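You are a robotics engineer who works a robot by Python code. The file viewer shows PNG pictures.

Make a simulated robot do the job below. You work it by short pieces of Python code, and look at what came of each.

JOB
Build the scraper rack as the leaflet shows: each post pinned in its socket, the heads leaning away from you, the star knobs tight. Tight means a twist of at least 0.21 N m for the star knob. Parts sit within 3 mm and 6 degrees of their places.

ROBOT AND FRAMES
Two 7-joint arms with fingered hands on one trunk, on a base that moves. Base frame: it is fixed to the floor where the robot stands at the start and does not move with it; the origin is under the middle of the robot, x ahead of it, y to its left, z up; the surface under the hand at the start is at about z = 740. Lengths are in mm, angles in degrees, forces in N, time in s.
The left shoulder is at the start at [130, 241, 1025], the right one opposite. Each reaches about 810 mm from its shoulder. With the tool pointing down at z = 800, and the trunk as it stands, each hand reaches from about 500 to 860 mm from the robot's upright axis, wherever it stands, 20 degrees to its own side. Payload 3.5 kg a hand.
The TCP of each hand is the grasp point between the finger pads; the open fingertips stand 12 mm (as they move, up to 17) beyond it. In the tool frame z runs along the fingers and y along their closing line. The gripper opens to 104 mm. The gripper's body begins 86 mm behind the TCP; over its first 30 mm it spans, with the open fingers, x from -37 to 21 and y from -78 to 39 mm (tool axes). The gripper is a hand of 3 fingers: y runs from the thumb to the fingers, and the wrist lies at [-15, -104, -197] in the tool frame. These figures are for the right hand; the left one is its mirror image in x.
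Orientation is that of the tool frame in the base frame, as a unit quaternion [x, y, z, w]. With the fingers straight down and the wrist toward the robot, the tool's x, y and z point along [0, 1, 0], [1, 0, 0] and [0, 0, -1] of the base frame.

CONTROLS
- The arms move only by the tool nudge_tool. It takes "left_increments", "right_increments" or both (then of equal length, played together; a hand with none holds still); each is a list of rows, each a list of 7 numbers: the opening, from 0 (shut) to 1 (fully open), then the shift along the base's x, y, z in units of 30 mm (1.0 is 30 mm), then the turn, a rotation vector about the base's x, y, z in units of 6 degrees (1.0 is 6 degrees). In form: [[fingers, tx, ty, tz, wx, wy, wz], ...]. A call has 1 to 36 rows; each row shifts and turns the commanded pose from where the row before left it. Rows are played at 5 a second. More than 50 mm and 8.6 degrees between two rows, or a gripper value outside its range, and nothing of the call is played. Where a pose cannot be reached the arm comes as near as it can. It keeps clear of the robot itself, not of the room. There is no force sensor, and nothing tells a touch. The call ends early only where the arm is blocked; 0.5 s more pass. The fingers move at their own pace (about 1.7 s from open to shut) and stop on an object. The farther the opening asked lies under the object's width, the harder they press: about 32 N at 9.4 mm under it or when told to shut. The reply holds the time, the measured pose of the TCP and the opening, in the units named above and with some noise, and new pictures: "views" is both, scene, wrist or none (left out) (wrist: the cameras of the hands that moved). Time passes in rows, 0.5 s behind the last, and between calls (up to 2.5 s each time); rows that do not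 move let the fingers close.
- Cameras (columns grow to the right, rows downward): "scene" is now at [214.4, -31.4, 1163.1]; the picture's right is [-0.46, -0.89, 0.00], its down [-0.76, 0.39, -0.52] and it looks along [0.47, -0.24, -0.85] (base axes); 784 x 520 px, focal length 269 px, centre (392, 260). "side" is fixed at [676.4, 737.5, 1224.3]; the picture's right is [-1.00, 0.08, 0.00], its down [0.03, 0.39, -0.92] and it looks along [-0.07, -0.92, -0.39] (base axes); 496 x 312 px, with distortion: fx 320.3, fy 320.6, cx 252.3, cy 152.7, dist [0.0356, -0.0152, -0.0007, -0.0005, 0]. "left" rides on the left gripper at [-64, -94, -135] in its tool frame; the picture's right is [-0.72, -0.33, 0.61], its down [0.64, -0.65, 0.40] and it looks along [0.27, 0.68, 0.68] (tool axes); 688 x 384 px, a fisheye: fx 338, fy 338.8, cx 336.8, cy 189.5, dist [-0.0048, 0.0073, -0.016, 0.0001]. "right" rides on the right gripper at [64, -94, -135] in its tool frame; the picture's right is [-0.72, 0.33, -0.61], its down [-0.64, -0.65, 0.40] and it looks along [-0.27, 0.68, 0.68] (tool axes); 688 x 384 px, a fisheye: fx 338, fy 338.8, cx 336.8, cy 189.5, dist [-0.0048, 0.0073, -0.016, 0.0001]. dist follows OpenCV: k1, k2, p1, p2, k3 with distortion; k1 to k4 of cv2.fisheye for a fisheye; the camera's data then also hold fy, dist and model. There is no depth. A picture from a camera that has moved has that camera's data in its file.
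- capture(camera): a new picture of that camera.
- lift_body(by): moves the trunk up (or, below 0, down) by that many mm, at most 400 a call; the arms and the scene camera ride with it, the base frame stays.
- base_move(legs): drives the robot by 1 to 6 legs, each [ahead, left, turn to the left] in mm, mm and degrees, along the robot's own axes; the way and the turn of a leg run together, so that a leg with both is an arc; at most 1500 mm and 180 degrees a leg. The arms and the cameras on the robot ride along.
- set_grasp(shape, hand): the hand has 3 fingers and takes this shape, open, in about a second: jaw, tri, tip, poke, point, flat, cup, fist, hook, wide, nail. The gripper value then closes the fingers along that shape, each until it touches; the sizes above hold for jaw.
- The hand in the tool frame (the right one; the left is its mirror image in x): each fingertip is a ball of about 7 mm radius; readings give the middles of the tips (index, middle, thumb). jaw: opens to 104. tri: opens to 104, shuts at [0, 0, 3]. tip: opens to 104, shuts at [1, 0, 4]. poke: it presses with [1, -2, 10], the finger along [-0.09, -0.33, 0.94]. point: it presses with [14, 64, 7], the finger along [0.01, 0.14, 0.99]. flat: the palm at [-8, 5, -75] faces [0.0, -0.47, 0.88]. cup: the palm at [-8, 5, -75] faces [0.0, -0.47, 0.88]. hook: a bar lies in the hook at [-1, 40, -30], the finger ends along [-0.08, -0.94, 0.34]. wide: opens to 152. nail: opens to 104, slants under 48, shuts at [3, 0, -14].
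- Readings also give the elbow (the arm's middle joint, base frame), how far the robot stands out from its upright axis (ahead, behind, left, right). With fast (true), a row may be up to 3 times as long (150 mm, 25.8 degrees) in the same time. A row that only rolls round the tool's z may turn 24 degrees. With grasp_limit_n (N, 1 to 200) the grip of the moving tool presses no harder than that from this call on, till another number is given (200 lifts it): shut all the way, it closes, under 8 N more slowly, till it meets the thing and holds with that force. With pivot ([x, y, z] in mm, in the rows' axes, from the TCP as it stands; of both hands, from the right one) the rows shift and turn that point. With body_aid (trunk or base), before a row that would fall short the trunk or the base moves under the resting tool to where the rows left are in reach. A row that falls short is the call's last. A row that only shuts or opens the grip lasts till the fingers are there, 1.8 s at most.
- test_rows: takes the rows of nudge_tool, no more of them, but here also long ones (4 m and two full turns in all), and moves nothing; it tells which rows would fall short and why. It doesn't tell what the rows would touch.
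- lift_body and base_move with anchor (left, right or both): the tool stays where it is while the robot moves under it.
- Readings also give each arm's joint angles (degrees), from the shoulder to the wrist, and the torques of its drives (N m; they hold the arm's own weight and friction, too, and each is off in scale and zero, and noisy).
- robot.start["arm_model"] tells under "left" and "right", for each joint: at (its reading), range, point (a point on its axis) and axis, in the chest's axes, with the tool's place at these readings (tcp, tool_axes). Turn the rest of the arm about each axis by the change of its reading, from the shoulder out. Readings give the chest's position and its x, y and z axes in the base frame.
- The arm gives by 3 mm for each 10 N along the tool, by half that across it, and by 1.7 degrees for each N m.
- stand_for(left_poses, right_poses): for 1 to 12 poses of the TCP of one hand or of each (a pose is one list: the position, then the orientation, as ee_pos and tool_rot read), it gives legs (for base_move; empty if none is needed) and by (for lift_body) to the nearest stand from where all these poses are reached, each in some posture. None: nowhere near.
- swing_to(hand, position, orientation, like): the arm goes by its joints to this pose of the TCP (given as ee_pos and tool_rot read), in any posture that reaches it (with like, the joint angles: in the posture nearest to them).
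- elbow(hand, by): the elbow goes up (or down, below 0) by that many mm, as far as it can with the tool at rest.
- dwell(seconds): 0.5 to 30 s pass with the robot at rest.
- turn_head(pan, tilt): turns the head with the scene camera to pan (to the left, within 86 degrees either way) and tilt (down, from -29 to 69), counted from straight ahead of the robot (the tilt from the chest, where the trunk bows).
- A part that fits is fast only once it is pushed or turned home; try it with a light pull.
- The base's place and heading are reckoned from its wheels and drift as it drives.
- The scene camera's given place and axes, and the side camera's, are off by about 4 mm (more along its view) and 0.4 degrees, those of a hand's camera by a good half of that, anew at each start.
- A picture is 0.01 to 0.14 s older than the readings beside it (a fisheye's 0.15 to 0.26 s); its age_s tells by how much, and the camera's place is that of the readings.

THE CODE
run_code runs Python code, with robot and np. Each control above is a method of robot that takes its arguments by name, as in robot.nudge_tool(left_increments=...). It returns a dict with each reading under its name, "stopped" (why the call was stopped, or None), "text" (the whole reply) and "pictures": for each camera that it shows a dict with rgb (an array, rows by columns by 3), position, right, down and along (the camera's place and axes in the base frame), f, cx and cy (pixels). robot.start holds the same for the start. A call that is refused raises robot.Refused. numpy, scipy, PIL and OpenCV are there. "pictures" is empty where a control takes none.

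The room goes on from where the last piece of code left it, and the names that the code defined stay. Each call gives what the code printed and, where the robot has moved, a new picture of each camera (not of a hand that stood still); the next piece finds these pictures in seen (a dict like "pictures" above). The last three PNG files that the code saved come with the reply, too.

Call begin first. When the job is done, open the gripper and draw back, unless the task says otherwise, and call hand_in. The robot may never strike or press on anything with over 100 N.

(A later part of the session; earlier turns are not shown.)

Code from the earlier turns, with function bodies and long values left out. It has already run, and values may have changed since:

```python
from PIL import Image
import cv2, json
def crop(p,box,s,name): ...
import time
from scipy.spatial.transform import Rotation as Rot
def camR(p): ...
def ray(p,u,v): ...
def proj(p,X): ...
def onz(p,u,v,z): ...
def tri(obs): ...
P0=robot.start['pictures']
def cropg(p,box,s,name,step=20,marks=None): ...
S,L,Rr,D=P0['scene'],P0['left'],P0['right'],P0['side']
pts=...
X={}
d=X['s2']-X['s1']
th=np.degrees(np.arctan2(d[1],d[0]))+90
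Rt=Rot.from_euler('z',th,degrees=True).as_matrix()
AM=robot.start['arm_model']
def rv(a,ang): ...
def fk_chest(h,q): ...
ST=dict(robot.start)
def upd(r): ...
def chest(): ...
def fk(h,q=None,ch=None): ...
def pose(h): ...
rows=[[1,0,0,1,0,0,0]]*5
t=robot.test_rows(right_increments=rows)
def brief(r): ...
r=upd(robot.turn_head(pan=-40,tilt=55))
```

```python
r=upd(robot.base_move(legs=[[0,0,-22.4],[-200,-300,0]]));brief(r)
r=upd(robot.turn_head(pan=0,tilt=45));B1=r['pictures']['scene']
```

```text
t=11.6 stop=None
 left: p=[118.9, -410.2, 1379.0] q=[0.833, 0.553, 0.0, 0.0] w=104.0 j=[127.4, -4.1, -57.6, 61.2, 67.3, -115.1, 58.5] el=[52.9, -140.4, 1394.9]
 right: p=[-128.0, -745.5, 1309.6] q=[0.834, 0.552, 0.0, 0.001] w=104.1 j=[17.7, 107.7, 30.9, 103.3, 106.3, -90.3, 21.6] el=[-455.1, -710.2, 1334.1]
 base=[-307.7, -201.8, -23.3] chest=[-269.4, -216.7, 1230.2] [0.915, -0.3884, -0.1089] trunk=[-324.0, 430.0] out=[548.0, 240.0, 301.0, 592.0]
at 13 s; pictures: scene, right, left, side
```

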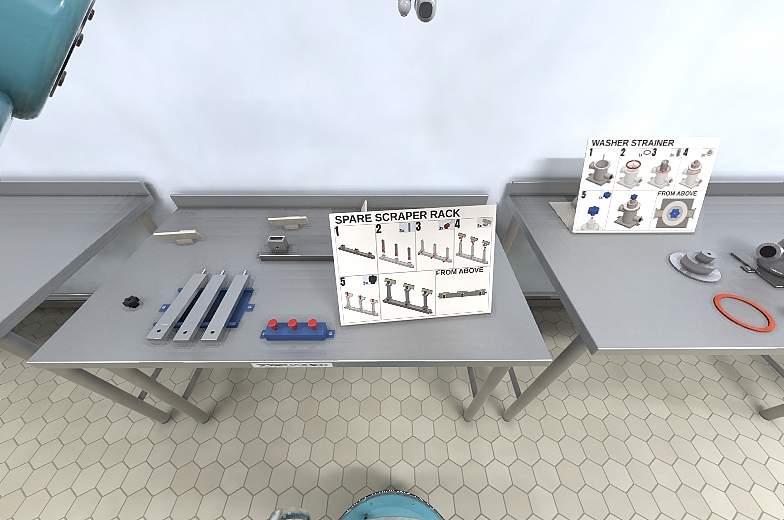

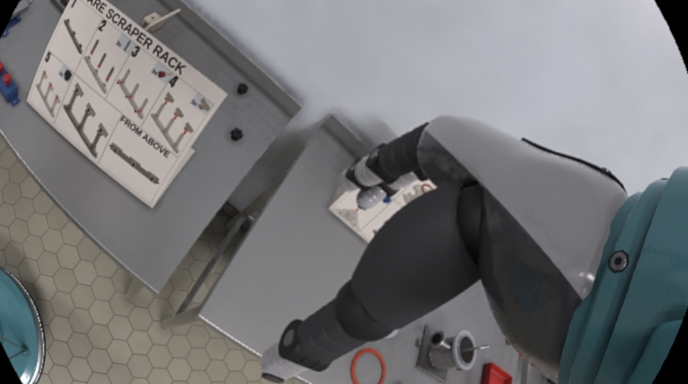

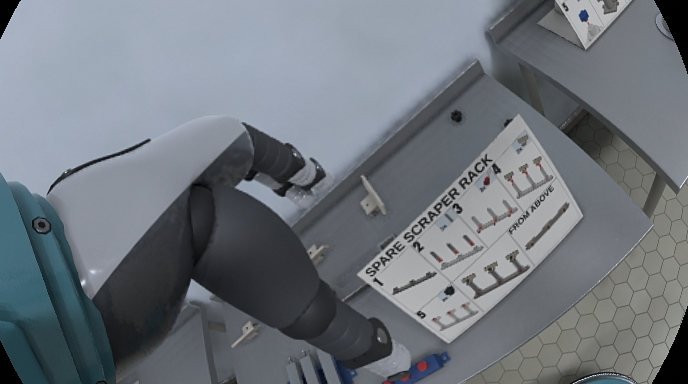

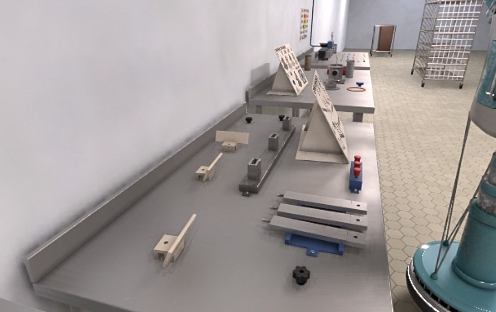

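```python
from scipy.optimize import least_squares
TF=dict(R=Rot.from_euler('z',-22.4,degrees=True).as_matrix(),t=np.zeros(3))
def b2t(p): return (np.array(p,float)-TF['t'])@TF['R']
def t2b(p): return np.array(p,float)@TF['R'].T+TF['t']
def tpose(h):
    p,R=pose(h);return b2t(p),TF['R'].T@R
def tchest():
    c,C=chest();return b2t(c),TF['R'].T@C
def tpic(p):
    q=dict(p);q['position']=b2t(p['position'])
    for k in('right','down','along'):q[k]=np.array(p[k])@TF['R']
    return q
def nrm(a): a=np.array(a,float);return a/np.linalg.norm(a)
def Rzy(z,y):
    z=nrm(z);y=np.array(y,float);y=nrm(y-z*(y@z));return np.stack([np.cross(y,z),y,z],1)
def rotv(R): return np.degrees(Rot.from_matrix(R).as_rotvec())
def RV(v): return Rot.from_rotvec(np.radians(np.array(v,float))).as_matrix()
# fast FK
def _rod(a,t):
    K=np.array([[0,-a[2],a[1]],[a[2],0,-a[0]],[-a[1],a[0],0]]);return np.eye(3)+np.sin(t)*K+(1-np.cos(t))*K@K
MM={h:dict(a=np.array([nrm(a) for a in AM[h]['axis']]),p=np.array(AM[h]['point']),at=np.array(AM[h]['at']),tcp=np.array(AM[h]['tcp']),R=Rot.from_matrix(np.array(AM[h]['tool_axes']).T).as_matrix(),rng=np.array(AM[h]['range'])) for h in AM}
def fkt(h,q,ch=None):
    c,C=ch if ch is not None else tchest()
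    m=MM[h];R=C.copy();t=c.copy();Ps=np.zeros((7,3));As=np.zeros((7,3))
    for i in range(7):
        Ps[i]=R@m['p'][i]+t;As[i]=R@m['a'][i]
        Ri=_rod(m['a'][i],np.radians(q[i]-m['at'][i]));t=R@(m['p'][i]-Ri@m['p'][i])+t;R=R@Ri
    return R@m['tcp']+t,R@m['R'],Ps,As
def ik(h,p,R,q0,ch=None,it=60,marg=3):
    ch=ch if ch is not None else tchest()
    q=np.array(q0,float);lo=MM[h]['rng'][:,0]+marg;hi=MM[h]['rng'][:,1]-marg
    q=np.clip(q,lo,hi)
    for k in range(it):
        pp,RR,Ps,As=fkt(h,q,ch)
        e=np.r_[p-pp,200*Rot.from_matrix(R@RR.T).as_rotvec()]
        if np.linalg.norm(e)<0.2:break
        J=np.vstack([np.cross(As,pp-Ps).T,200*As.T])
        free=np.ones(7,bool)
        for _ in range(3):
            Jf=J*free
            dq=np.degrees(Jf.T@np.linalg.solve(Jf@Jf.T+100*np.eye(6),e))
            bad=((q<=lo+1e-6)&(dq<0))|((q>=hi-1e-6)&(dq>0))
            if not bad.any():break
            free&=~bad
        mx=np.abs(dq).max()
        if mx>20:dq*=20/mx
        q=np.clip(q+dq,lo,hi)
    return q,np.linalg.norm(e)
rng_=np.random.default_rng(0)
def iks(h,p,R,ch=None,n=25):
    out=[];rg=MM[h]['rng']
    for i in range(n):
        q0=rg[:,0]+(rg[:,1]-rg[:,0])*rng_.uniform(.1,.9,7)
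        q,e=ik(h,np.array(p,float),R,q0,ch)
        if e<0.5: out.append(q)
    return out
def margin(h,q):
    rg=MM[h]['rng'];return np.minimum(q-rg[:,0],rg[:,1]-q).min()
GR={'left':1.0,'right':1.0}
def mkrows(p0,R0,p1,R1,g,step=25,astep=6,n=None):
    d=TF['R']@(np.array(p1,float)-p0);w=TF['R']@rotv(R1@R0.T)
    if n is None:n=int(max(1,np.ceil(np.linalg.norm(d)/step),np.ceil(np.linalg.norm(w)/astep)))
    return [[g,*(d/n/30),*(w/n/6)] for i in range(n)]
def tb(r=None):
    if r is not None and r.get('stopped'):print('STOPPED',r['stopped'])
    for h in('left','right'):
        p,R=tpose(h)
        print(h[0],'p',p.round(1),'z',R[:,2].round(3).tolist(),'y',R[:,1].round(3).tolist(),'w',ST[h+'_gripper_width'],'q',np.round(ST[h+'_joint angles']).astype(int).tolist(),'el',b2t(ST[h+'_elbow']).round(0))
    x,y,a=ST['robot x, y, heading'];print('base',b2t([x,y,0]).round(0)[:2],round(a-np.degrees(np.arctan2(TF['R'][1,0],TF['R'][0,0])),1),'chest',tchest()[0].round(0),'t',ST['time_s'])
def swing(h,p,R,like=None):
    kw={} if like is None else dict(like=[float(x) for x in like])
    r=upd(robot.swing_to(hand=h,position=t2b(p).tolist(),orientation=Rot.from_matrix(TF['R']@R).as_quat().tolist(),**kw));return r
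def cam_in_tool(h,pic,r):
    p=np.array(r[h+'_ee_pos']);R=Rot.from_quat(r[h+'_tool_rot']).as_matrix()
    return (pic['position']-p)@R, R.T@camR(pic)
CT={h:cam_in_tool(h,P0[h],robot.start) for h in('left','right')}
print(CT)
def tool_for_cam(h,cpos,along,up_tool_hint):
    # camera looks along 'along'; picture 'down' as near as possible to up_tool_hint
    a=nrm(along);d=np.array(up_tool_hint,float);d=nrm(d-a*(d@a));Rc=np.stack([np.cross(d,a),d,a],1)
    R=Rc@Rot.from_matrix(CT[h][1]).as_matrix().T
    return np.array(cpos)-R@CT[h][0],R
tb()
for roll in (0,30,60,90,-30,-60):
    al=nrm([.8,-.3,-.5])
    p,R=tool_for_cam('right',[200,-430,1040],al,RV(al*roll)@np.array([0,0,-1.]))
    s=iks('right',p,R,n=8)
    print(roll,p,R[:,2],R[:,1],len(s),[round(margin('right',q)) for q in s])
```

```text
{'left': (array([ -64.88,  -94.38, -134.56]), array([[-0.72,  0.64,  0.27],
       [-0.33, -0.65,  0.68],
       [ 0.61,  0.41,  0.68]])), 'right': (array([  64.11,  -93.79, -135.66]), array([[-0.72, -0.64, -0.27],
       [ 0.32, -0.65,  0.68],
       [-0.61,  0.41,  0.68]]))}
l p [ 265.7 -333.  1379.6] z [0.0, 0.0, -1.0] y [1.0, -0.008, 0.0] w 104.0 q [127, -4, -58, 61, 67, -115, 58] el [ 102. -110. 1395.]
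r p [ 165.4 -739.6 1310.2] z [0.002, -0.001, -1.0] y [1.0, -0.01, 0.002] w 104.1 q [18, 108, 31, 103, 106, -90, 22] el [-150. -830. 1334.]
base [-208. -304.] -0.9 chest [-167. -303. 1230.] t 13.1
0 [ 326.05 -470.01  922.43] [ 0.57  0.44 -0.69] [ 0.75 -0.63  0.22] 0 []
30 [ 335.64 -456.01  929.39] [ 0.78  0.49 -0.38] [ 0.53 -0.85  0.  ] 2 [9, 19]
60 [ 346.43 -449.13  942.52] [ 0.93  0.35 -0.06] [ 0.32 -0.9  -0.31] 5 [3, 10, 16, 33, 3]
90 [ 355.52 -451.19  958.3 ] [0.98 0.07 0.19] [ 0.17 -0.76 -0.63] 2 [3, 4]
-30 [ 320.22 -487.36  923.52] [ 0.35  0.22 -0.91] [ 0.91 -0.29  0.28] 4 [3, 6, 25, 3]
-60 [ 319.72 -503.42  932.35] [ 0.18 -0.12 -0.98] [0.98 0.06 0.18] 3 [12, 27, 27]
at 13 s; pictures: none, as the robot has not moved
```

```python
def move(h,p=None,R=None,g=None,step=25,astep=6,views='none',dp=None,test=False,**kw):
    p0,R0=tpose(h)
    if p is None:p=p0+(0 if dp is None else np.array(dp,float))
    if R is None:R=R0
    if g is None:g=GR[h]
    rows=mkrows(p0,R0,np.array(p,float),R,g,step,astep)
    if test: return robot.test_rows(**{h+'_increments':mkrows(p0,R0,np.array(p,float),R,g,step,astep,n=min(36,len(rows)))})['text']
    GR[h]=g
    for i in range(0,len(rows),36):
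        r=upd(robot.nudge_tool(**{h+'_increments':rows[i:i+36]},views=views if i+36>=len(rows) else 'none',**kw))
        if r['stopped']:print('STOPPED',r['stopped']);break
    return r
def cap(c,settle=0):
    r=robot.capture(camera=c)
    if 'time_s' in r: upd(r)
    p=tpic(r['pictures'][c])
    if c in('left','right'): p['tool']=tpose(c);p['hand']=c
    return p
al=nrm([.85,-.15,-.5])
p,R=tool_for_cam('right',[130,-440,1060],al,RV(al*-50)@np.array([0,0,-1.]))
print(p,R)
print(move('right',p,R,test=True))
```

```text
[ 260.26 -485.59  949.26] [[-0.13  0.96  0.23]
 [ 0.99  0.13  0.04]
 [ 0.01  0.23 -0.97]]
every row is in reach
right fingertips at the last pose, as now bent (base frame): [[112.0, -555.0, 959.0], [109.0, -572.0, 958.0], [0.0, -532.0, 932.0]]
at 13 s; pictures: scene, side
```

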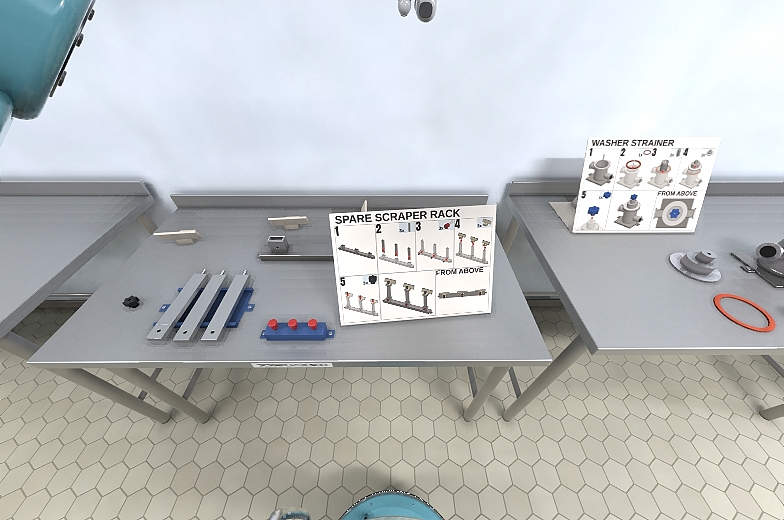

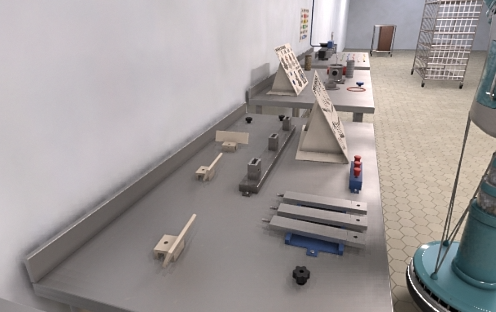

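```python
p,R=tool_for_cam('right',[150,-540,1050],al,RV(al*-50)@np.array([0,0,-1.]))
r=move('right',p,R,step=35);tb(r)
robot.dwell(seconds=0.5)
c=cap('right')
def rect(pic,o,ex,ey,w,h,s,name=None):
    xs=(np.arange(int(w*s))+.5)/s;ys=(np.arange(int(h*s))+.5)/s
    Xg=np.array(o,float)+xs[None,:,None]*np.array(ex,float)+ys[:,None,None]*np.array(ey,float)
    uv=proj(pic,Xg.reshape(-1,3)).reshape(len(ys),len(xs),2).astype(np.float32)
    im=cv2.remap(pic['rgb'],uv[...,0],uv[...,1],cv2.INTER_CUBIC)
    if name:Image.fromarray(im).save(name)
    return im
TLc=np.array([485,-146,1003.]);BLc=np.array([337,-164,745.]);ex=nrm([44,-421,0]);ey=nrm(BLc-TLc)
rect(c,TLc-20*ex-20*ey,ex,ey,470,340,3,'a.png');
```

```text
l p [ 266.6 -333.6 1380.7] z [-0.001, -0.002, -1.0] y [1.0, -0.01, -0.001] w 104.0 q [129, -5, -57, 59, 67, -115, 58] el [ 102. -115. 1395.]
r p [ 278.6 -585.   938.4] z [0.235, 0.041, -0.971] y [0.963, 0.128, 0.238] w 104.1 q [-56, 119, 30, 126, 11, -42, 103] el [   2. -802. 1270.]
base [-208. -304.] -0.9 chest [-165. -304. 1223.] t 16.0
at 17 s; pictures: scene, right, side, a.png
```

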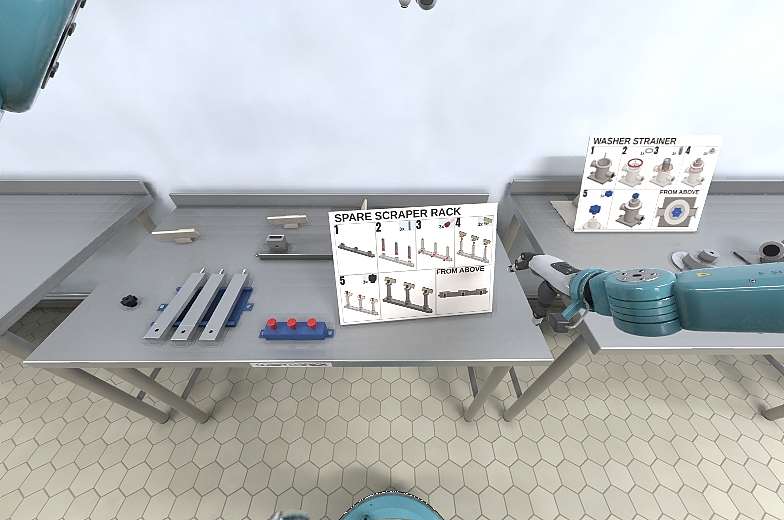

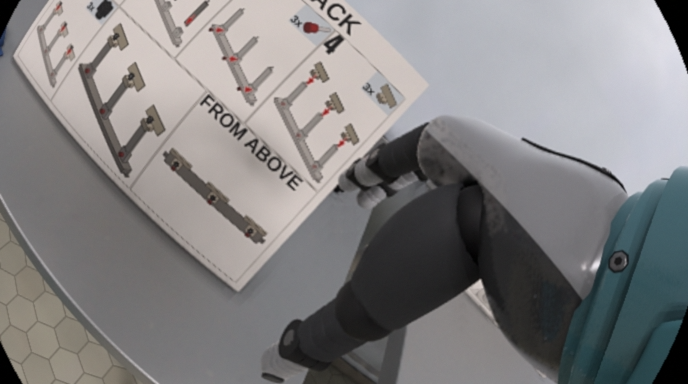

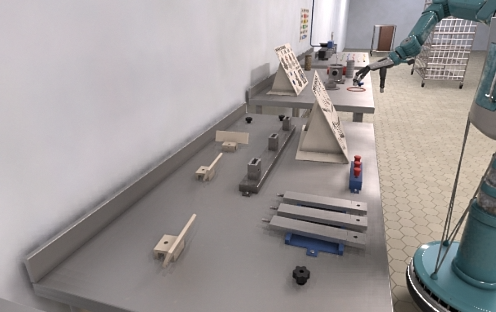

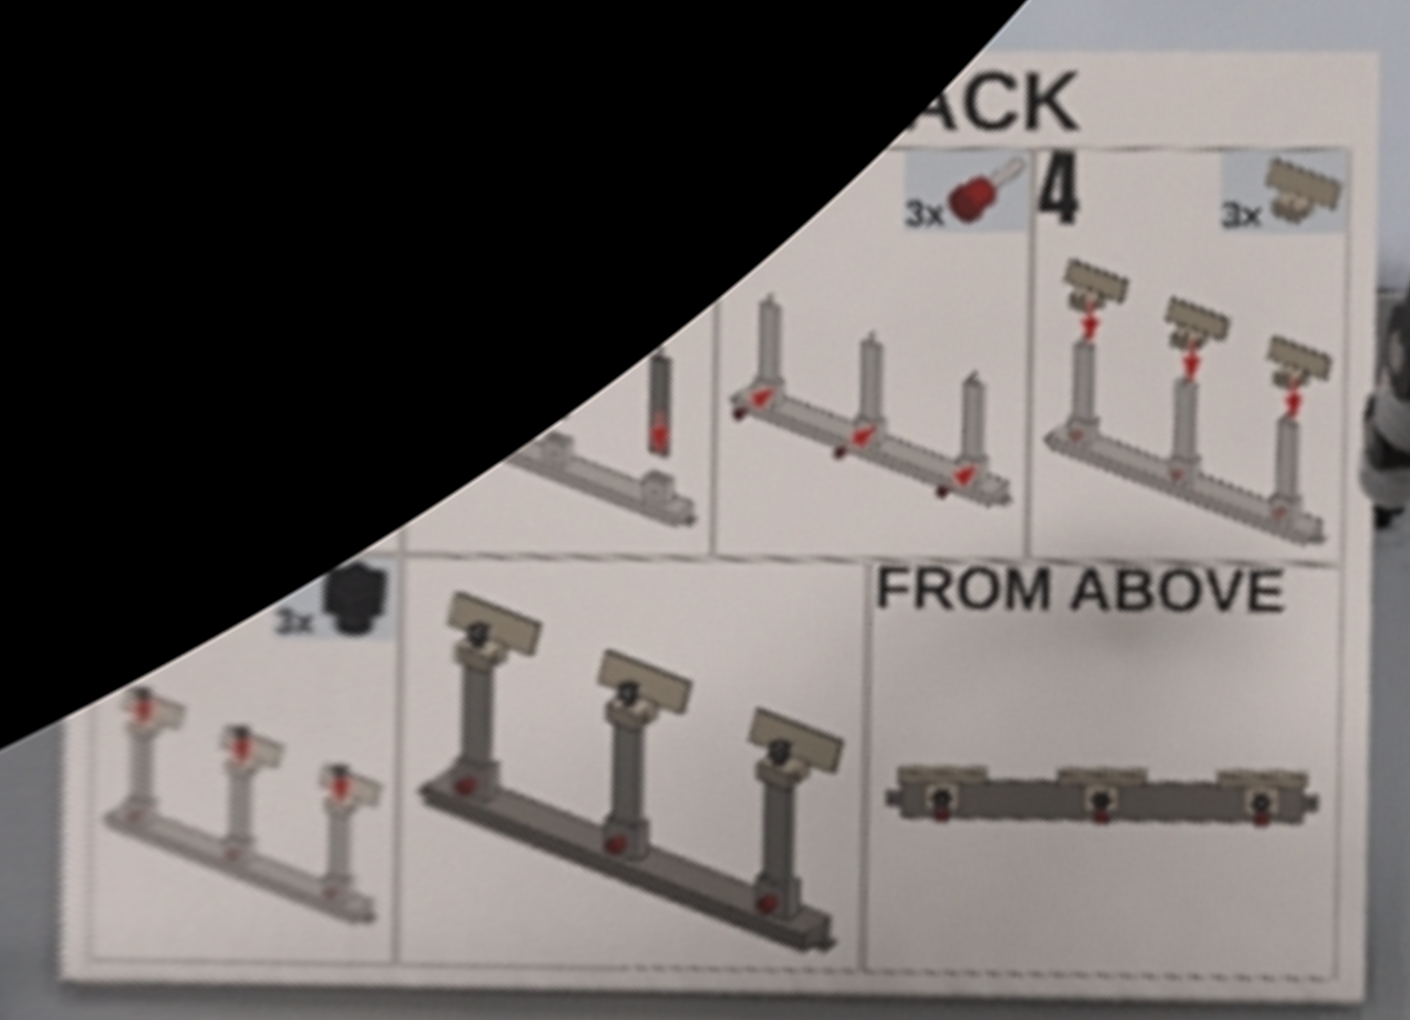

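```python
Rd=lambda yaw,tilt=0: RV([0,0,yaw])@RV([0,-tilt,0])@Rzy([0,0,-1],[1,0,0])
r=move('right',[250,-620,1150],Rd(30),step=35);tb(r)
r=upd(robot.base_move(legs=[[200,0,0.9]]));tb(r)
print(move('right',[600,-640,1080],Rd(70),test=True))
```

```text
l p [ 265.2 -334.3 1378.4] z [0.0, 0.0, -1.0] y [1.0, -0.01, 0.0] w 104.0 q [127, -4, -58, 62, 67, -115, 59] el [ 103. -113. 1396.]
r p [ 250.1 -621.3 1151.3] z [-0.003, -0.001, -1.0] y [0.868, 0.497, -0.003] w 104.1 q [-8, 120, 20, 114, 118, -45, 0] el [ -86. -802. 1378.]
base [-208. -304.] -0.9 chest [-167. -304. 1231.] t 18.8
l p [ 468.8 -327.9 1378.6] z [-0.002, 0.001, -1.0] y [1.0, 0.007, -0.002] w 104.0 q [127, -4, -58, 62, 67, -115, 59] el [ 301. -107. 1395.]
r p [ 456.1 -614.7 1149.5] z [-0.003, -0.003, -1.0] y [0.86, 0.51, -0.004] w 104.1 q [-8, 120, 20, 114, 118, -45, 0] el [ 125. -801. 1375.]
base [  -3. -304.] 0.1 chest [  35. -304. 1232.] t 20.7
every row is in reach
right fingertips at the last pose, as now bent (base frame): [[345.0, -774.0, 1078.0], [358.0, -785.0, 1077.0], [270.0, -865.0, 1079.0]]
at 21 s; pictures: scene, right, left, side
```

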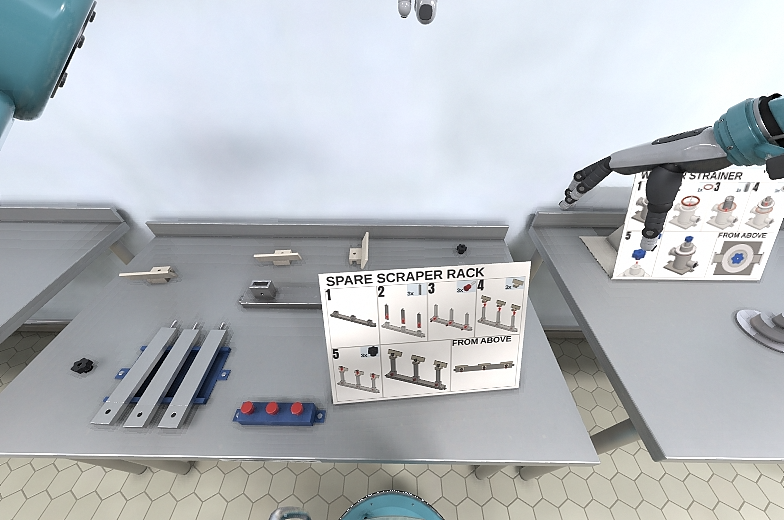

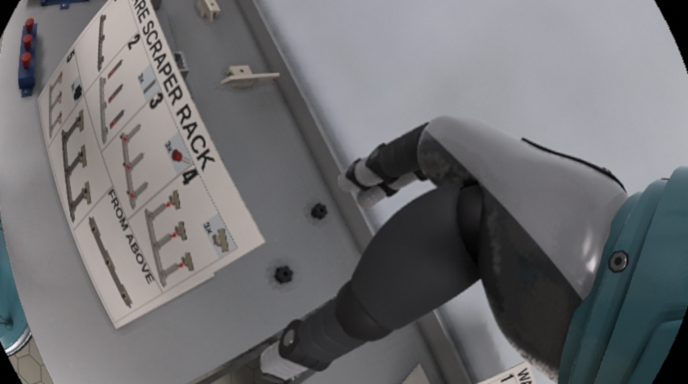

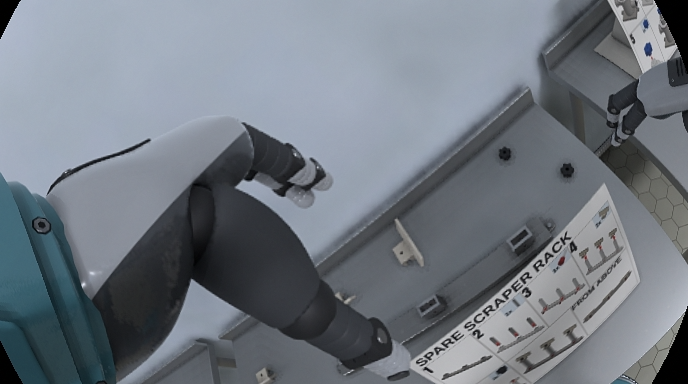

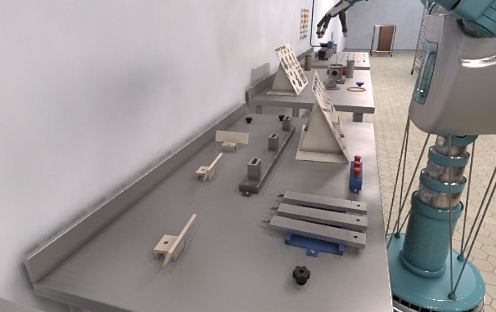

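```python
C1l=cap('left');C1r=cap('right');C1s=cap('scene')
r=move('right',[600,-640,1100],Rd(80),step=35);tb(r)
print(move('right',[680,-600,1000],Rd(95),test=True))
```

```text
l p [ 467.4 -328.  1379.3] z [-0.002, 0.001, -1.0] y [1.0, 0.007, -0.002] w 104.0 q [127, -4, -58, 62, 67, -115, 59] el [ 303. -106. 1400.]
r p [ 594.2 -638.8 1102.8] z [0.006, 0.001, -1.0] y [0.196, 0.981, 0.002] w 104.1 q [-67, 146, 57, 32, 154, -86, -86] el [ 314. -693. 1290.]
base [  -3. -304.] 0.1 chest [  34. -304. 1232.] t 23.0
right hand would fall short: row 1, 2, 3, 4, 5, 6 (row 1: joint 1, 2 at its end (1 is at the shoulder); short by 21.0 mm and 2.0 degrees; no clear posture reaches the last pose from here; it does with the base 100.0 mm ahead and 0.0 to the left and the trunk moved by -150.0; with body_aid the robot looks for a place from which the rows are in reach)
right fingertips at the last pose, as now bent (base frame): [[412.0, -757.0, 996.0], [428.0, -762.0, 995.0], [382.0, -872.0, 997.0]]
at 23 s; pictures: scene, right, side
```

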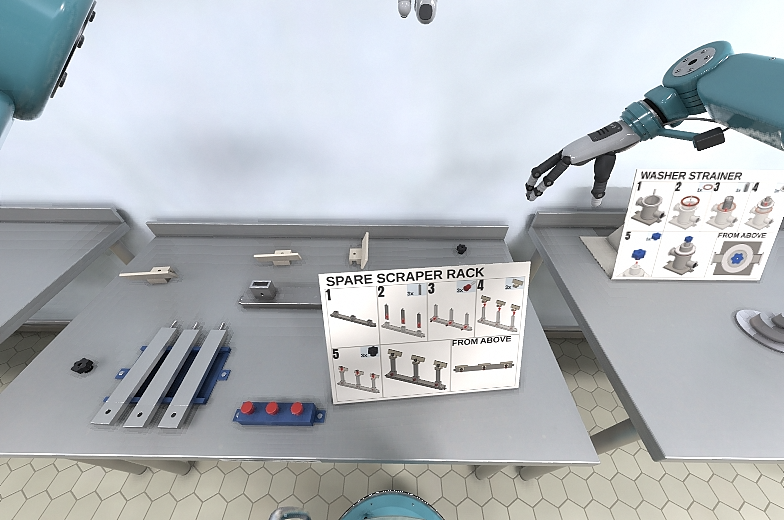

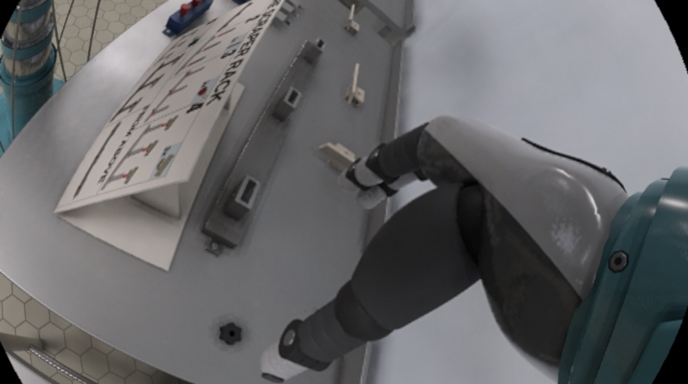

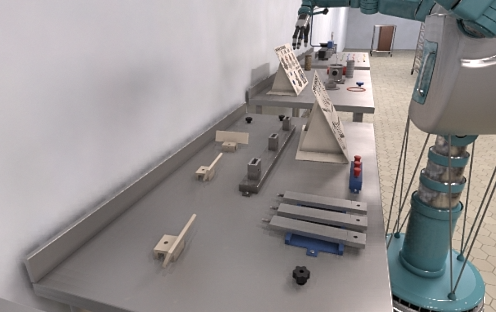

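```python
C2r=cap('right')
cropg(C2r,(40,0,400,360),3.4,'a.png')
cropg(C1l,(380,130,660,384),4,'b.png')
```

```text
at 23 s; pictures: a.png, b.png
```

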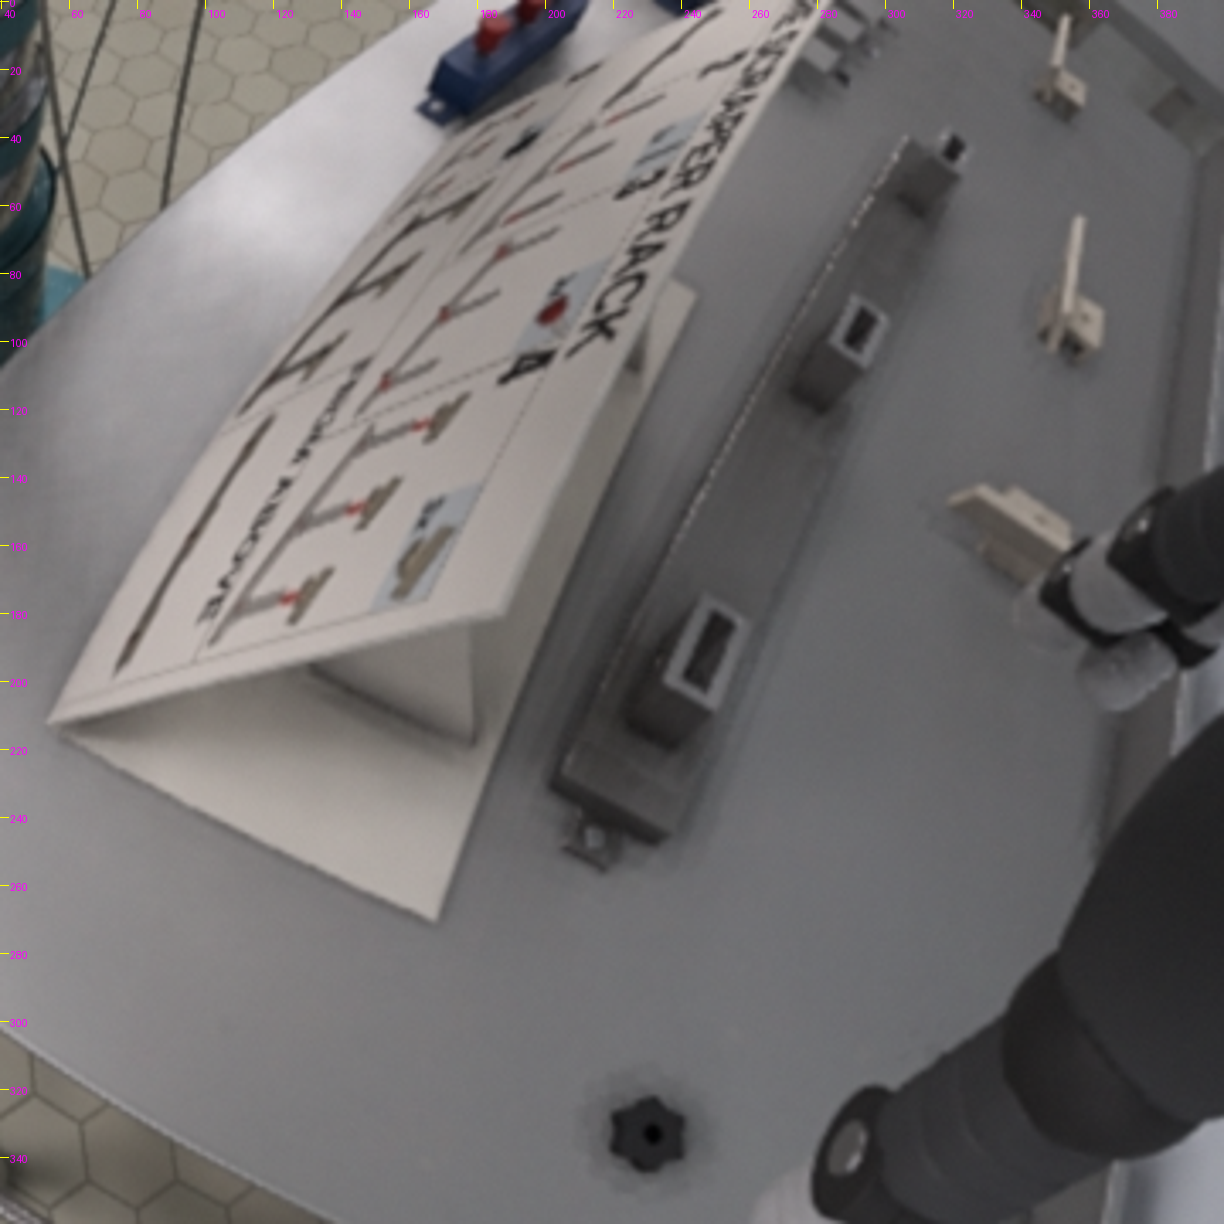

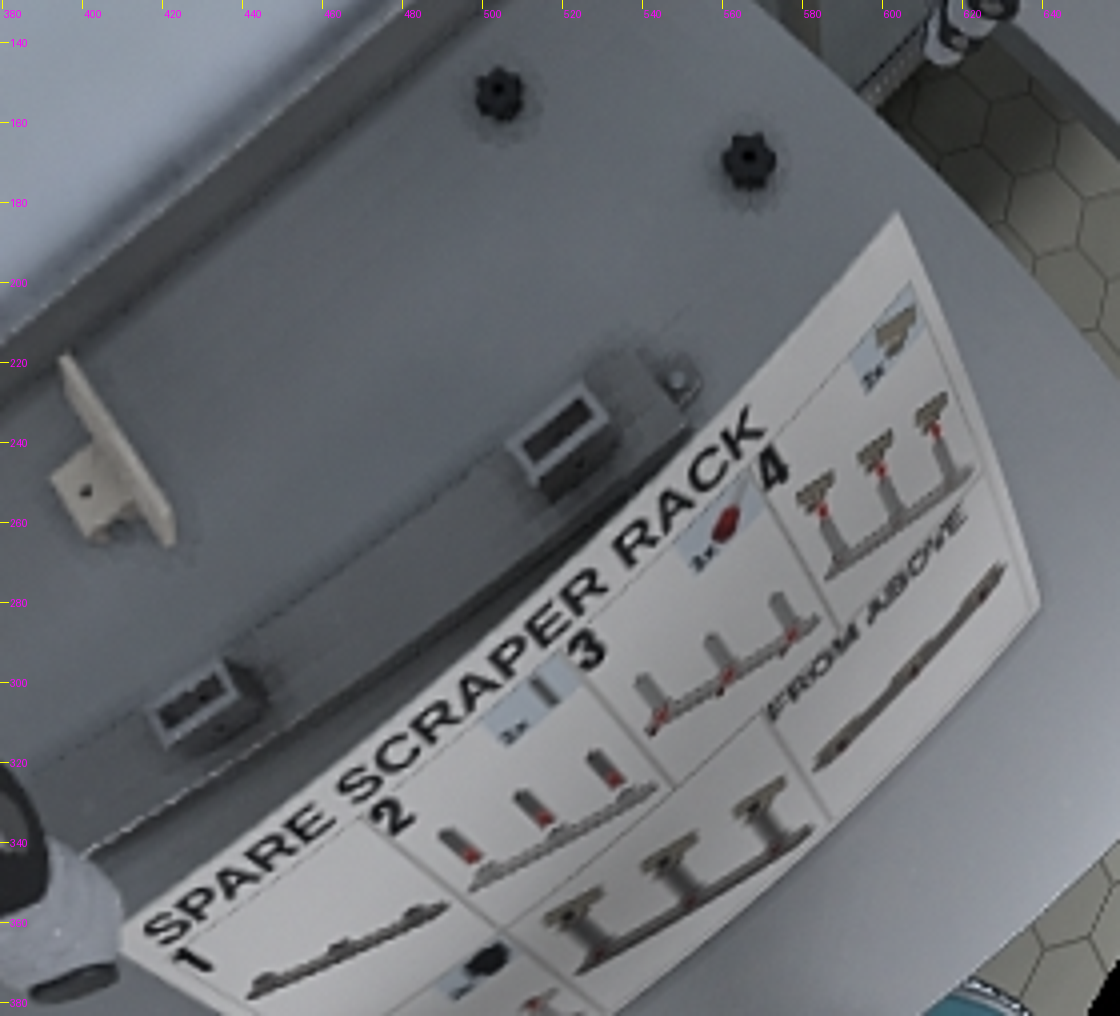

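```python
o=dict(
s3=[(C2r,247,191),(C1l,518.7,236)],
s2=[(C2r,292.5,96.5),(C1l,427.5,305)],
TR=[(C2r,186.5,180),(C1l,603.5,182.5),(C1s,531,261.5),(C1r,264,241)],
BR=[(C2r,54.5,212),(C1l,639.5,280),(C1s,520,388),(C1r,116,328)],
TL=[(C1l,409,364),(C1s,318.5,274.5)],
k3=[(C2r,231.5,333),(C1l,566.5,168.5),(C1r,283,274)],
k2=[(C1l,504,151.7),(C1r,319,210),(C1s,462,247)],
h3=[(C2r,346,152.3),(C1l,400.7,252)],
)
for k,v in o.items():print(k,*tri(v))
for k,(u,v) in dict(footBR=(168,270),gussetback=(179,218),gussetf=(130,195),footBL=(244,86),g2=(228,109),rackFR=(202,231),rackBR=(234,247)).items():print(k,onz(C2r,u,v,744))
for k,(u,v) in dict(a=(247.5,174),b=(259.5,181),c=(247,208.5),d=(234,200.5)).items():print(k,onz(C2r,u,v,815))
print(onz(C1s,333,405,742),onz(C1s,0,456,740),onz(C1s,598,462,740),tri([(C1s,263,284),(C2r,320,43)]))
```

```text
s3 [ 615.57 -433.26  811.91] [5.5, 5.5]
s2 [ 618.11 -183.79  812.38] [3.5, 3.5]
TR [ 520.56 -582.16 1000.96] [3.7, 4.0, 1.0, 1.3]
BR [ 369.35 -595.13  742.53] [1.9, 5.5, 1.5, 2.4]
TL [ 487.25 -160.2   996.12] [2.3, 2.3]
k3 [ 682.77 -630.57  750.56] [2.7, 5.7, 3.1]
k2 [ 841.17 -546.4   747.91] [3.8, 4.8, 1.3]
h3 [ 797.55 -175.06  765.6 ] [3.2, 3.2]
footBR [ 558.68 -581.7   744.  ]
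gussetback [ 540.64 -499.17  744.  ]
gussetf [ 455.6 -508.4  744. ]
footBL [ 522.75 -165.53  744.  ]
g2 [ 521.2  -248.33  744.  ]
rackFR [ 582.6  -499.09  744.  ]
rackBR [ 641.13 -496.91  744.  ]
a [ 599.24 -409.62  815.  ]
b [ 621.56 -408.95  815.  ]
c [ 619.7  -464.12  815.  ]
d [ 596.77 -463.52  815.  ]
[ 330.01 -172.11  742.  ] [234.41 469.62 740.  ] [ 232.02 -703.67  740.  ] (array([615.36,  56.82, 815.13]), [1.2, 1.2])
at 23 s; pictures: none, as the robot has not moved
```

```python
from PIL import ImageDraw
def seg(a,b,r0,r1=None,n=5):
    r1=r0 if r1 is None else r1
    return [[*(np.array(a,float)+(np.array(b,float)-np.array(a,float))*t),r0+(r1-r0)*t] for t in np.linspace(0,1,n)]
def hand_spheres(h,w=104):
    hw=w/2+7
    S_=[]
    for x in(6,-11): S_+=seg([x,hw,3],[x,max(hw,35)+5,-35],8,11,4)+seg([x,max(hw,35)+5,-35],[x,25,-75],11,14,3)
    S_+=seg([0,-hw,2],[0,-max(hw,30),-45],8,14,4)+seg([0,-max(hw,30),-45],[-5,-40,-90],14,22,3)
    S_+=seg([-8,10,-88],[-12,-40,-115],27,32,3)
    S_+=seg([-15,-60,-138],[-15,-104,-197],38,48,3)
    S_+=[[70,-102,-143,26],[40,-95,-160,20]]
    S_=np.array(S_)
    if h=='left':S_[:,0]*=-1
    return S_
def arm_spheres(h,q,ch=None,w=104):
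    p,R,Ps,As=fkt(h,q,ch)
    H=hand_spheres(h,w);H[:,:3]=H[:,:3]@R.T+p
    A=np.array(seg(Ps[1],Ps[3],62,58,7)+seg(Ps[3],Ps[5],55,45,8))
    return np.vstack([H,A])
def overlay(pic,Sp,name,s=2,box=None):
    rgb=pic['rgb'];box=box or (0,0,rgb.shape[1],rgb.shape[0])
    im=Image.fromarray(rgb).crop(box);im=im.resize((int(im.width*s),int(im.height*s)),Image.BICUBIC);d=ImageDraw.Draw(im)
    for x,y,z,r in Sp:
        c=np.array([x,y,z]);v=c-pic['position'];D_=np.linalg.norm(v)
        if D_<r*1.2 or v@pic['along']<0.2*D_:continue
        v/=D_;a=nrm(np.cross(v,[.1,.2,1]));b=np.cross(v,a);t=np.linspace(0,2*np.pi,24)
        uv=(proj(pic,c+r*(np.outer(np.cos(t),a)+np.outer(np.sin(t),b)))-box[:2]+.5)*s
        d.line([tuple(u) for u in uv],fill=(255,0,0))
    im.save(name)
sc=tpic(seen['scene']) if 'scene' in seen else cap('scene')
sc=cap('scene')
overlay(sc,arm_spheres('right',ST['right_joint angles']),'a.png',3,(480,20,784,240))
for pc in (C1l,C1r,C2r):
    p,R=pc['tool'];print((pc['position']-p)@R,rotv(R.T@camR(pc)@CT[pc['hand']][1].T))
```

```text
[ -63.17  -93.6  -136.62] [-0.05  0.01  0.02]
[  63.45  -95.33 -137.06] [0.01 0.17 0.03]
[  63.95  -96.09 -133.84] [-0.03  0.08 -0.01]
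at 23 s; pictures: a.png
```

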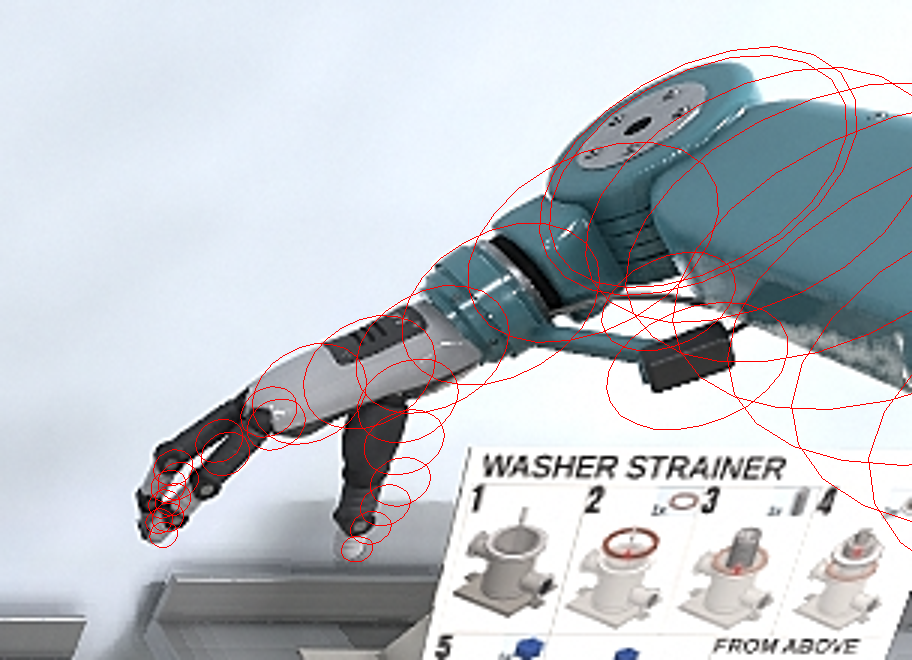

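```python
r=robot.capture(camera='right');print(r.keys());print(r['text'])
for i in range(5):
    r=robot.dwell(seconds=0.5);c=robot.capture(camera='right')['pictures']['right']
    print(r['right_ee_pos'],r['right_tool_rot'],r['right_joint angles'],r['right_joint torques'],c['position'],c['along'].round(4).tolist(),r['chest position'],r['robot x, y, heading'])
    upd(r);p,R,_,_=fk('right');print('   fk',p)
```

```text
dict_keys(['stopped', 'text', 'taken', 'pictures'])
taken
[306.2, -817.2, 1102.6] [0.292, 0.956, -0.001, 0.003] [-67.1, 145.9, 56.5, 32.4, 154.3, -85.7, -85.9] [15.33, 1.34, 2.94, -2.03, 0.53, 0.03, 0.09] [ 199.8 -861.6 1238. ] [0.6059, 0.4164, -0.6778] [-84.0, -294.3, 1231.6] [-118.2, -279.8, -22.3]
   fk [ 306.07 -818.55 1103.08]
[306.4, -817.3, 1102.7] [0.292, 0.956, -0.001, 0.003] [-67.1, 145.9, 56.5, 32.4, 154.3, -85.7, -85.9] [14.82, 1.62, 3.13, -2.42, 0.58, -0.02, 0.08] [ 199.9 -861.6 1238.1] [0.606, 0.4162, -0.6778] [-83.8, -294.3, 1231.6] [-118.2, -279.8, -22.3]
   fk [ 306.26 -818.55 1103.02]
[306.3, -817.3, 1102.7] [0.292, 0.956, -0.001, 0.003] [-67.1, 145.9, 56.5, 32.4, 154.3, -85.7, -85.9] [14.66, 1.81, 3.18, -2.29, 0.53, -0.01, 0.07] [ 199.9 -861.6 1238. ] [0.6061, 0.4162, -0.6778] [-83.8, -294.3, 1231.6] [-118.2, -279.8, -22.3]
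   fk [ 306.26 -818.55 1103.02]
[306.3, -817.3, 1102.6] [0.292, 0.956, -0.001, 0.003] [-67.1, 145.9, 56.5, 32.4, 154.3, -85.7, -85.9] [14.76, 2.13, 2.95, -2.27, 0.56, -0.04, 0.08] [ 199.9 -861.6 1238. ] [0.606, 0.4162, -0.6779] [-83.8, -294.3, 1231.6] [-118.2, -279.8, -22.3]
   fk [ 306.26 -818.55 1103.02]
[306.3, -817.3, 1102.6] [0.292, 0.956, -0.001, 0.003] [-67.1, 145.9, 56.5, 32.4, 154.3, -85.7, -85.9] [14.98, 1.61, 2.87, -2.53, 0.56, 0.0, 0.07] [ 199.9 -861.6 1238. ] [0.606, 0.4162, -0.6778] [-83.8, -294.3, 1231.6] [-118.2, -279.8, -22.3]
   fk [ 306.26 -818.55 1103.02]
at 26 s; pictures: scene, side
```

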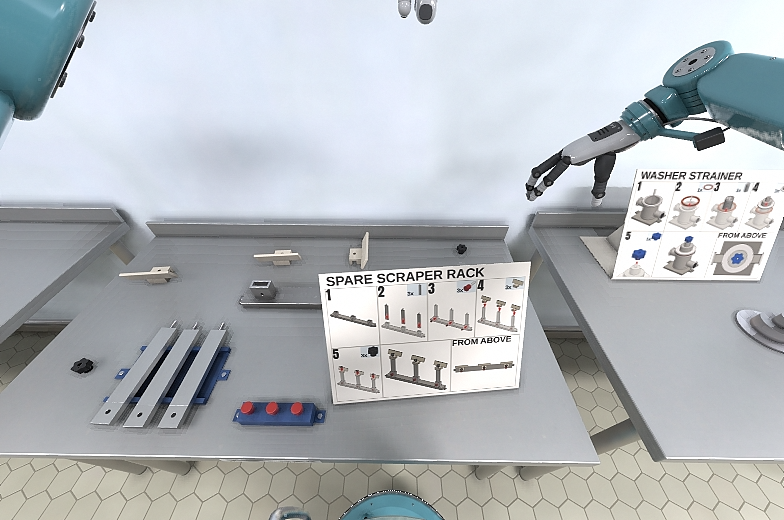

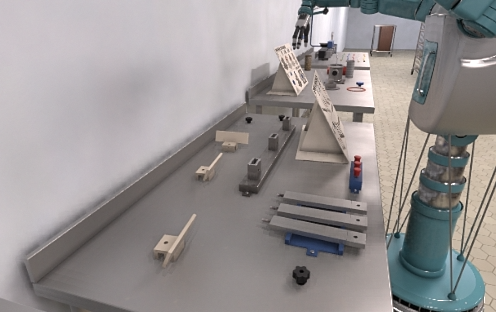

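```python
TF['t']=TF['R']@np.array([0,-17.,0])
def box(lo,hi): lo=np.array(lo,float);hi=np.array(hi,float);return ((lo+hi)/2,np.eye(3),(hi-lo)/2)
LF=dict(TL=np.array([487,-143,1000.]),TR=np.array([521,-565,1000.]),BL=np.array([333,-156,741.]),BR=np.array([368,-578,741.]))
def leaf_boxes():
    ex=nrm(LF['TR']-LF['TL']);ey=nrm(LF['BL']-LF['TL']);ey=nrm(ey-ex*(ey@ex));n=np.cross(ex,ey)
    if n[0]<0:n=-n
    c=sum(LF.values())/4
    O={'leaf':(c+n*2.5,np.stack([ex,ey,n],1),np.array([213,152,3.]))}
    eu=np.array([-ex[1],ex[0],0]);Rg=np.stack([eu,ex,[0,0,1]],1)
    O['foot']=(LF['BL']+ex*211+eu*95+[0,0,1],Rg,np.array([96,213,2.5]))
    for j,s in enumerate((84,338)):
        for i in range(7):
            z0=744+i*30;uf=(z0-741)*.59;ub=184-(z0-744)*.24
            O[f'gus{j}_{i}']=(LF['BL']+ex*s+eu*(uf+ub)/2+[0,0,z0+15-741],Rg,np.array([(ub-uf)/2,4,15]))
    return O
OB=dict(table=box([233,-687,700],[903,607,740]),wall=box([903,-2000,0],[1100,2000,2500]),tableR=box([255,-2000,700],[903,-770,800]),tableL=box([233,690,700],[903,2000,760]),
 rack=box([587,-470,740],[647,132,760]),pinholder=box([292,-135,740],[332,36,772]),cradle=box([335,115,740],[460,345,752]))
SV=[80,-167,-414]
for i,v in enumerate(SV):OB[f'sock{i+1}']=box([603,v-27,760],[631,v+27,815])
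OB.update(leaf_boxes())
def clear(Sp,skip=()):
    best=(1e9,None,None)
    for k,(c,R,hs) in OB.items():
        if any(k.startswith(s) for s in skip):continue
        d=np.abs((Sp[:,:3]-c)@R)-hs
        dist=np.linalg.norm(np.maximum(d,0),axis=1)+np.minimum(d.max(1),0)-Sp[:,3]
        i=dist.argmin()
        if dist[i]<best[0]:best=(round(float(dist[i]),1),k,int(i))
    return best
def hand_spheres(h,w=104):
    hw=w/2+7
    S_=[]
    for x in(6,-11): S_+=seg([x,hw,3],[x,max(hw,35)+5,-35],8,11,4)+seg([x,max(hw,35)+5,-35],[x,25,-75],11,14,3)
    S_+=seg([0,-hw,2],[0,-max(hw*.75,28),-40],8,14,4)+seg([0,-max(hw*.75,28),-40],[-5,-25,-90],14,20,3)
    S_+=seg([-8,10,-88],[-12,-40,-115],27,30,3)
    S_+=seg([-15,-60,-138],[-15,-104,-197],35,46,3)
    S_+=[[68,-100,-141,24],[35,-85,-150,16]]
    S_=np.array(S_)
    if h=='left':S_[:,0]*=-1
    return S_
def self_clear(h,q,ch=None):
    c,C=ch if ch is not None else tchest()
    Sp=arm_spheres(h,q,ch)[[*range(0,29),*range(34,44)]]
    L_=(Sp[:,:3]-c)@C
    d=np.abs(L_-[20,0,-130])-[115,150,190]
    d1=(np.linalg.norm(np.maximum(d,0),axis=1)-Sp[:,3]).min()
    d2=(np.linalg.norm(L_-[30,0,170],axis=1)-110-Sp[:,3]).min()
    return min(d1,d2)
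def score(h,q,ch=None,w=104,skip=()):
    m=margin(h,q);cl=clear(arm_spheres(h,q,ch,w)[29:],skip)[0];sc_=self_clear(h,q,ch)
    return min(m,25)+min(cl,60)*.5+min(sc_,40)*.5-max(0,q[1]-65)*.4-max(0,20-abs(q[5]))*.3-max(0,25-q[3])*.5
def best(h,p,R,ch=None,n=20,w=104,skip=(),near=None,k=0.02):
    s=iks(h,np.array(p,float),R,ch,n)
    if not s:return None
    return max(s,key=lambda q:score(h,q,ch,w,skip)-(0 if near is None else k*np.abs(q-near).sum()))
def info(h,q,ch=None,w=104,skip=()):
    if q is None:return 'none'
    Sp=arm_spheres(h,q,ch,w)
    return f"q={np.round(q).astype(int).tolist()} m={margin(h,q):.0f} hand={clear(Sp[:29],skip)} arm={clear(Sp[29:],skip)} self={self_clear(h,q,ch):.0f} el={fkt(h,q,ch)[2][3].round(0)}"
def jpath(h,q1,q0=None,w=104,skip=()):
    q0=np.array(ST[h+'_joint angles']) if q0 is None else q0
    return min((clear(arm_spheres(h,q0+(q1-q0)*t,None,w),skip) for t in np.linspace(0,1,25)),key=lambda x:x[0])
print(len(hand_spheres('right')))
t0=time.time()
q=best('right',[400,-520,1130],Rd(10));print(info('right',q),jpath('right',q),time.time()-t0)
qR0=q
q=best('left',[380,80,1150],Rd(-10));print(info('left',q),jpath('left',q));qL0=q
tb()
```

```text
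29
q=[75, 61, -41, 138, 72, -99, 55] m=6 hand=(130.3, 'leaf', 7) arm=(331.8, 'leaf', 11) self=95 el=[ 215. -782. 1190.] (100.1, 'leaf', 0) 1.081491231918335
q=[16, 83, 22, 129, 87, -86, 28] m=15 hand=(249.2, 'leaf', 0) arm=(432.2, 'leaf', 14) self=169 el=[  83.  254. 1207.] (218.8, 'leaf', 7)
l p [ 468.1 -310.4 1378.2] z [-0.002, 0.001, -1.0] y [1.0, 0.007, -0.002] w 104.0 q [127, -4, -58, 62, 67, -115, 59] el [ 302.  -90. 1396.]
r p [ 594.6 -621.9 1102.6] z [0.006, -0.001, -1.0] y [0.201, 0.98, -0.0] w 104.1 q [-67, 146, 56, 32, 154, -86, -86] el [ 311. -675. 1292.]
base [  -3. -287.] 0.1 chest [  35. -287. 1232.] t 25.6
at 26 s; pictures: none, as the robot has not moved
```

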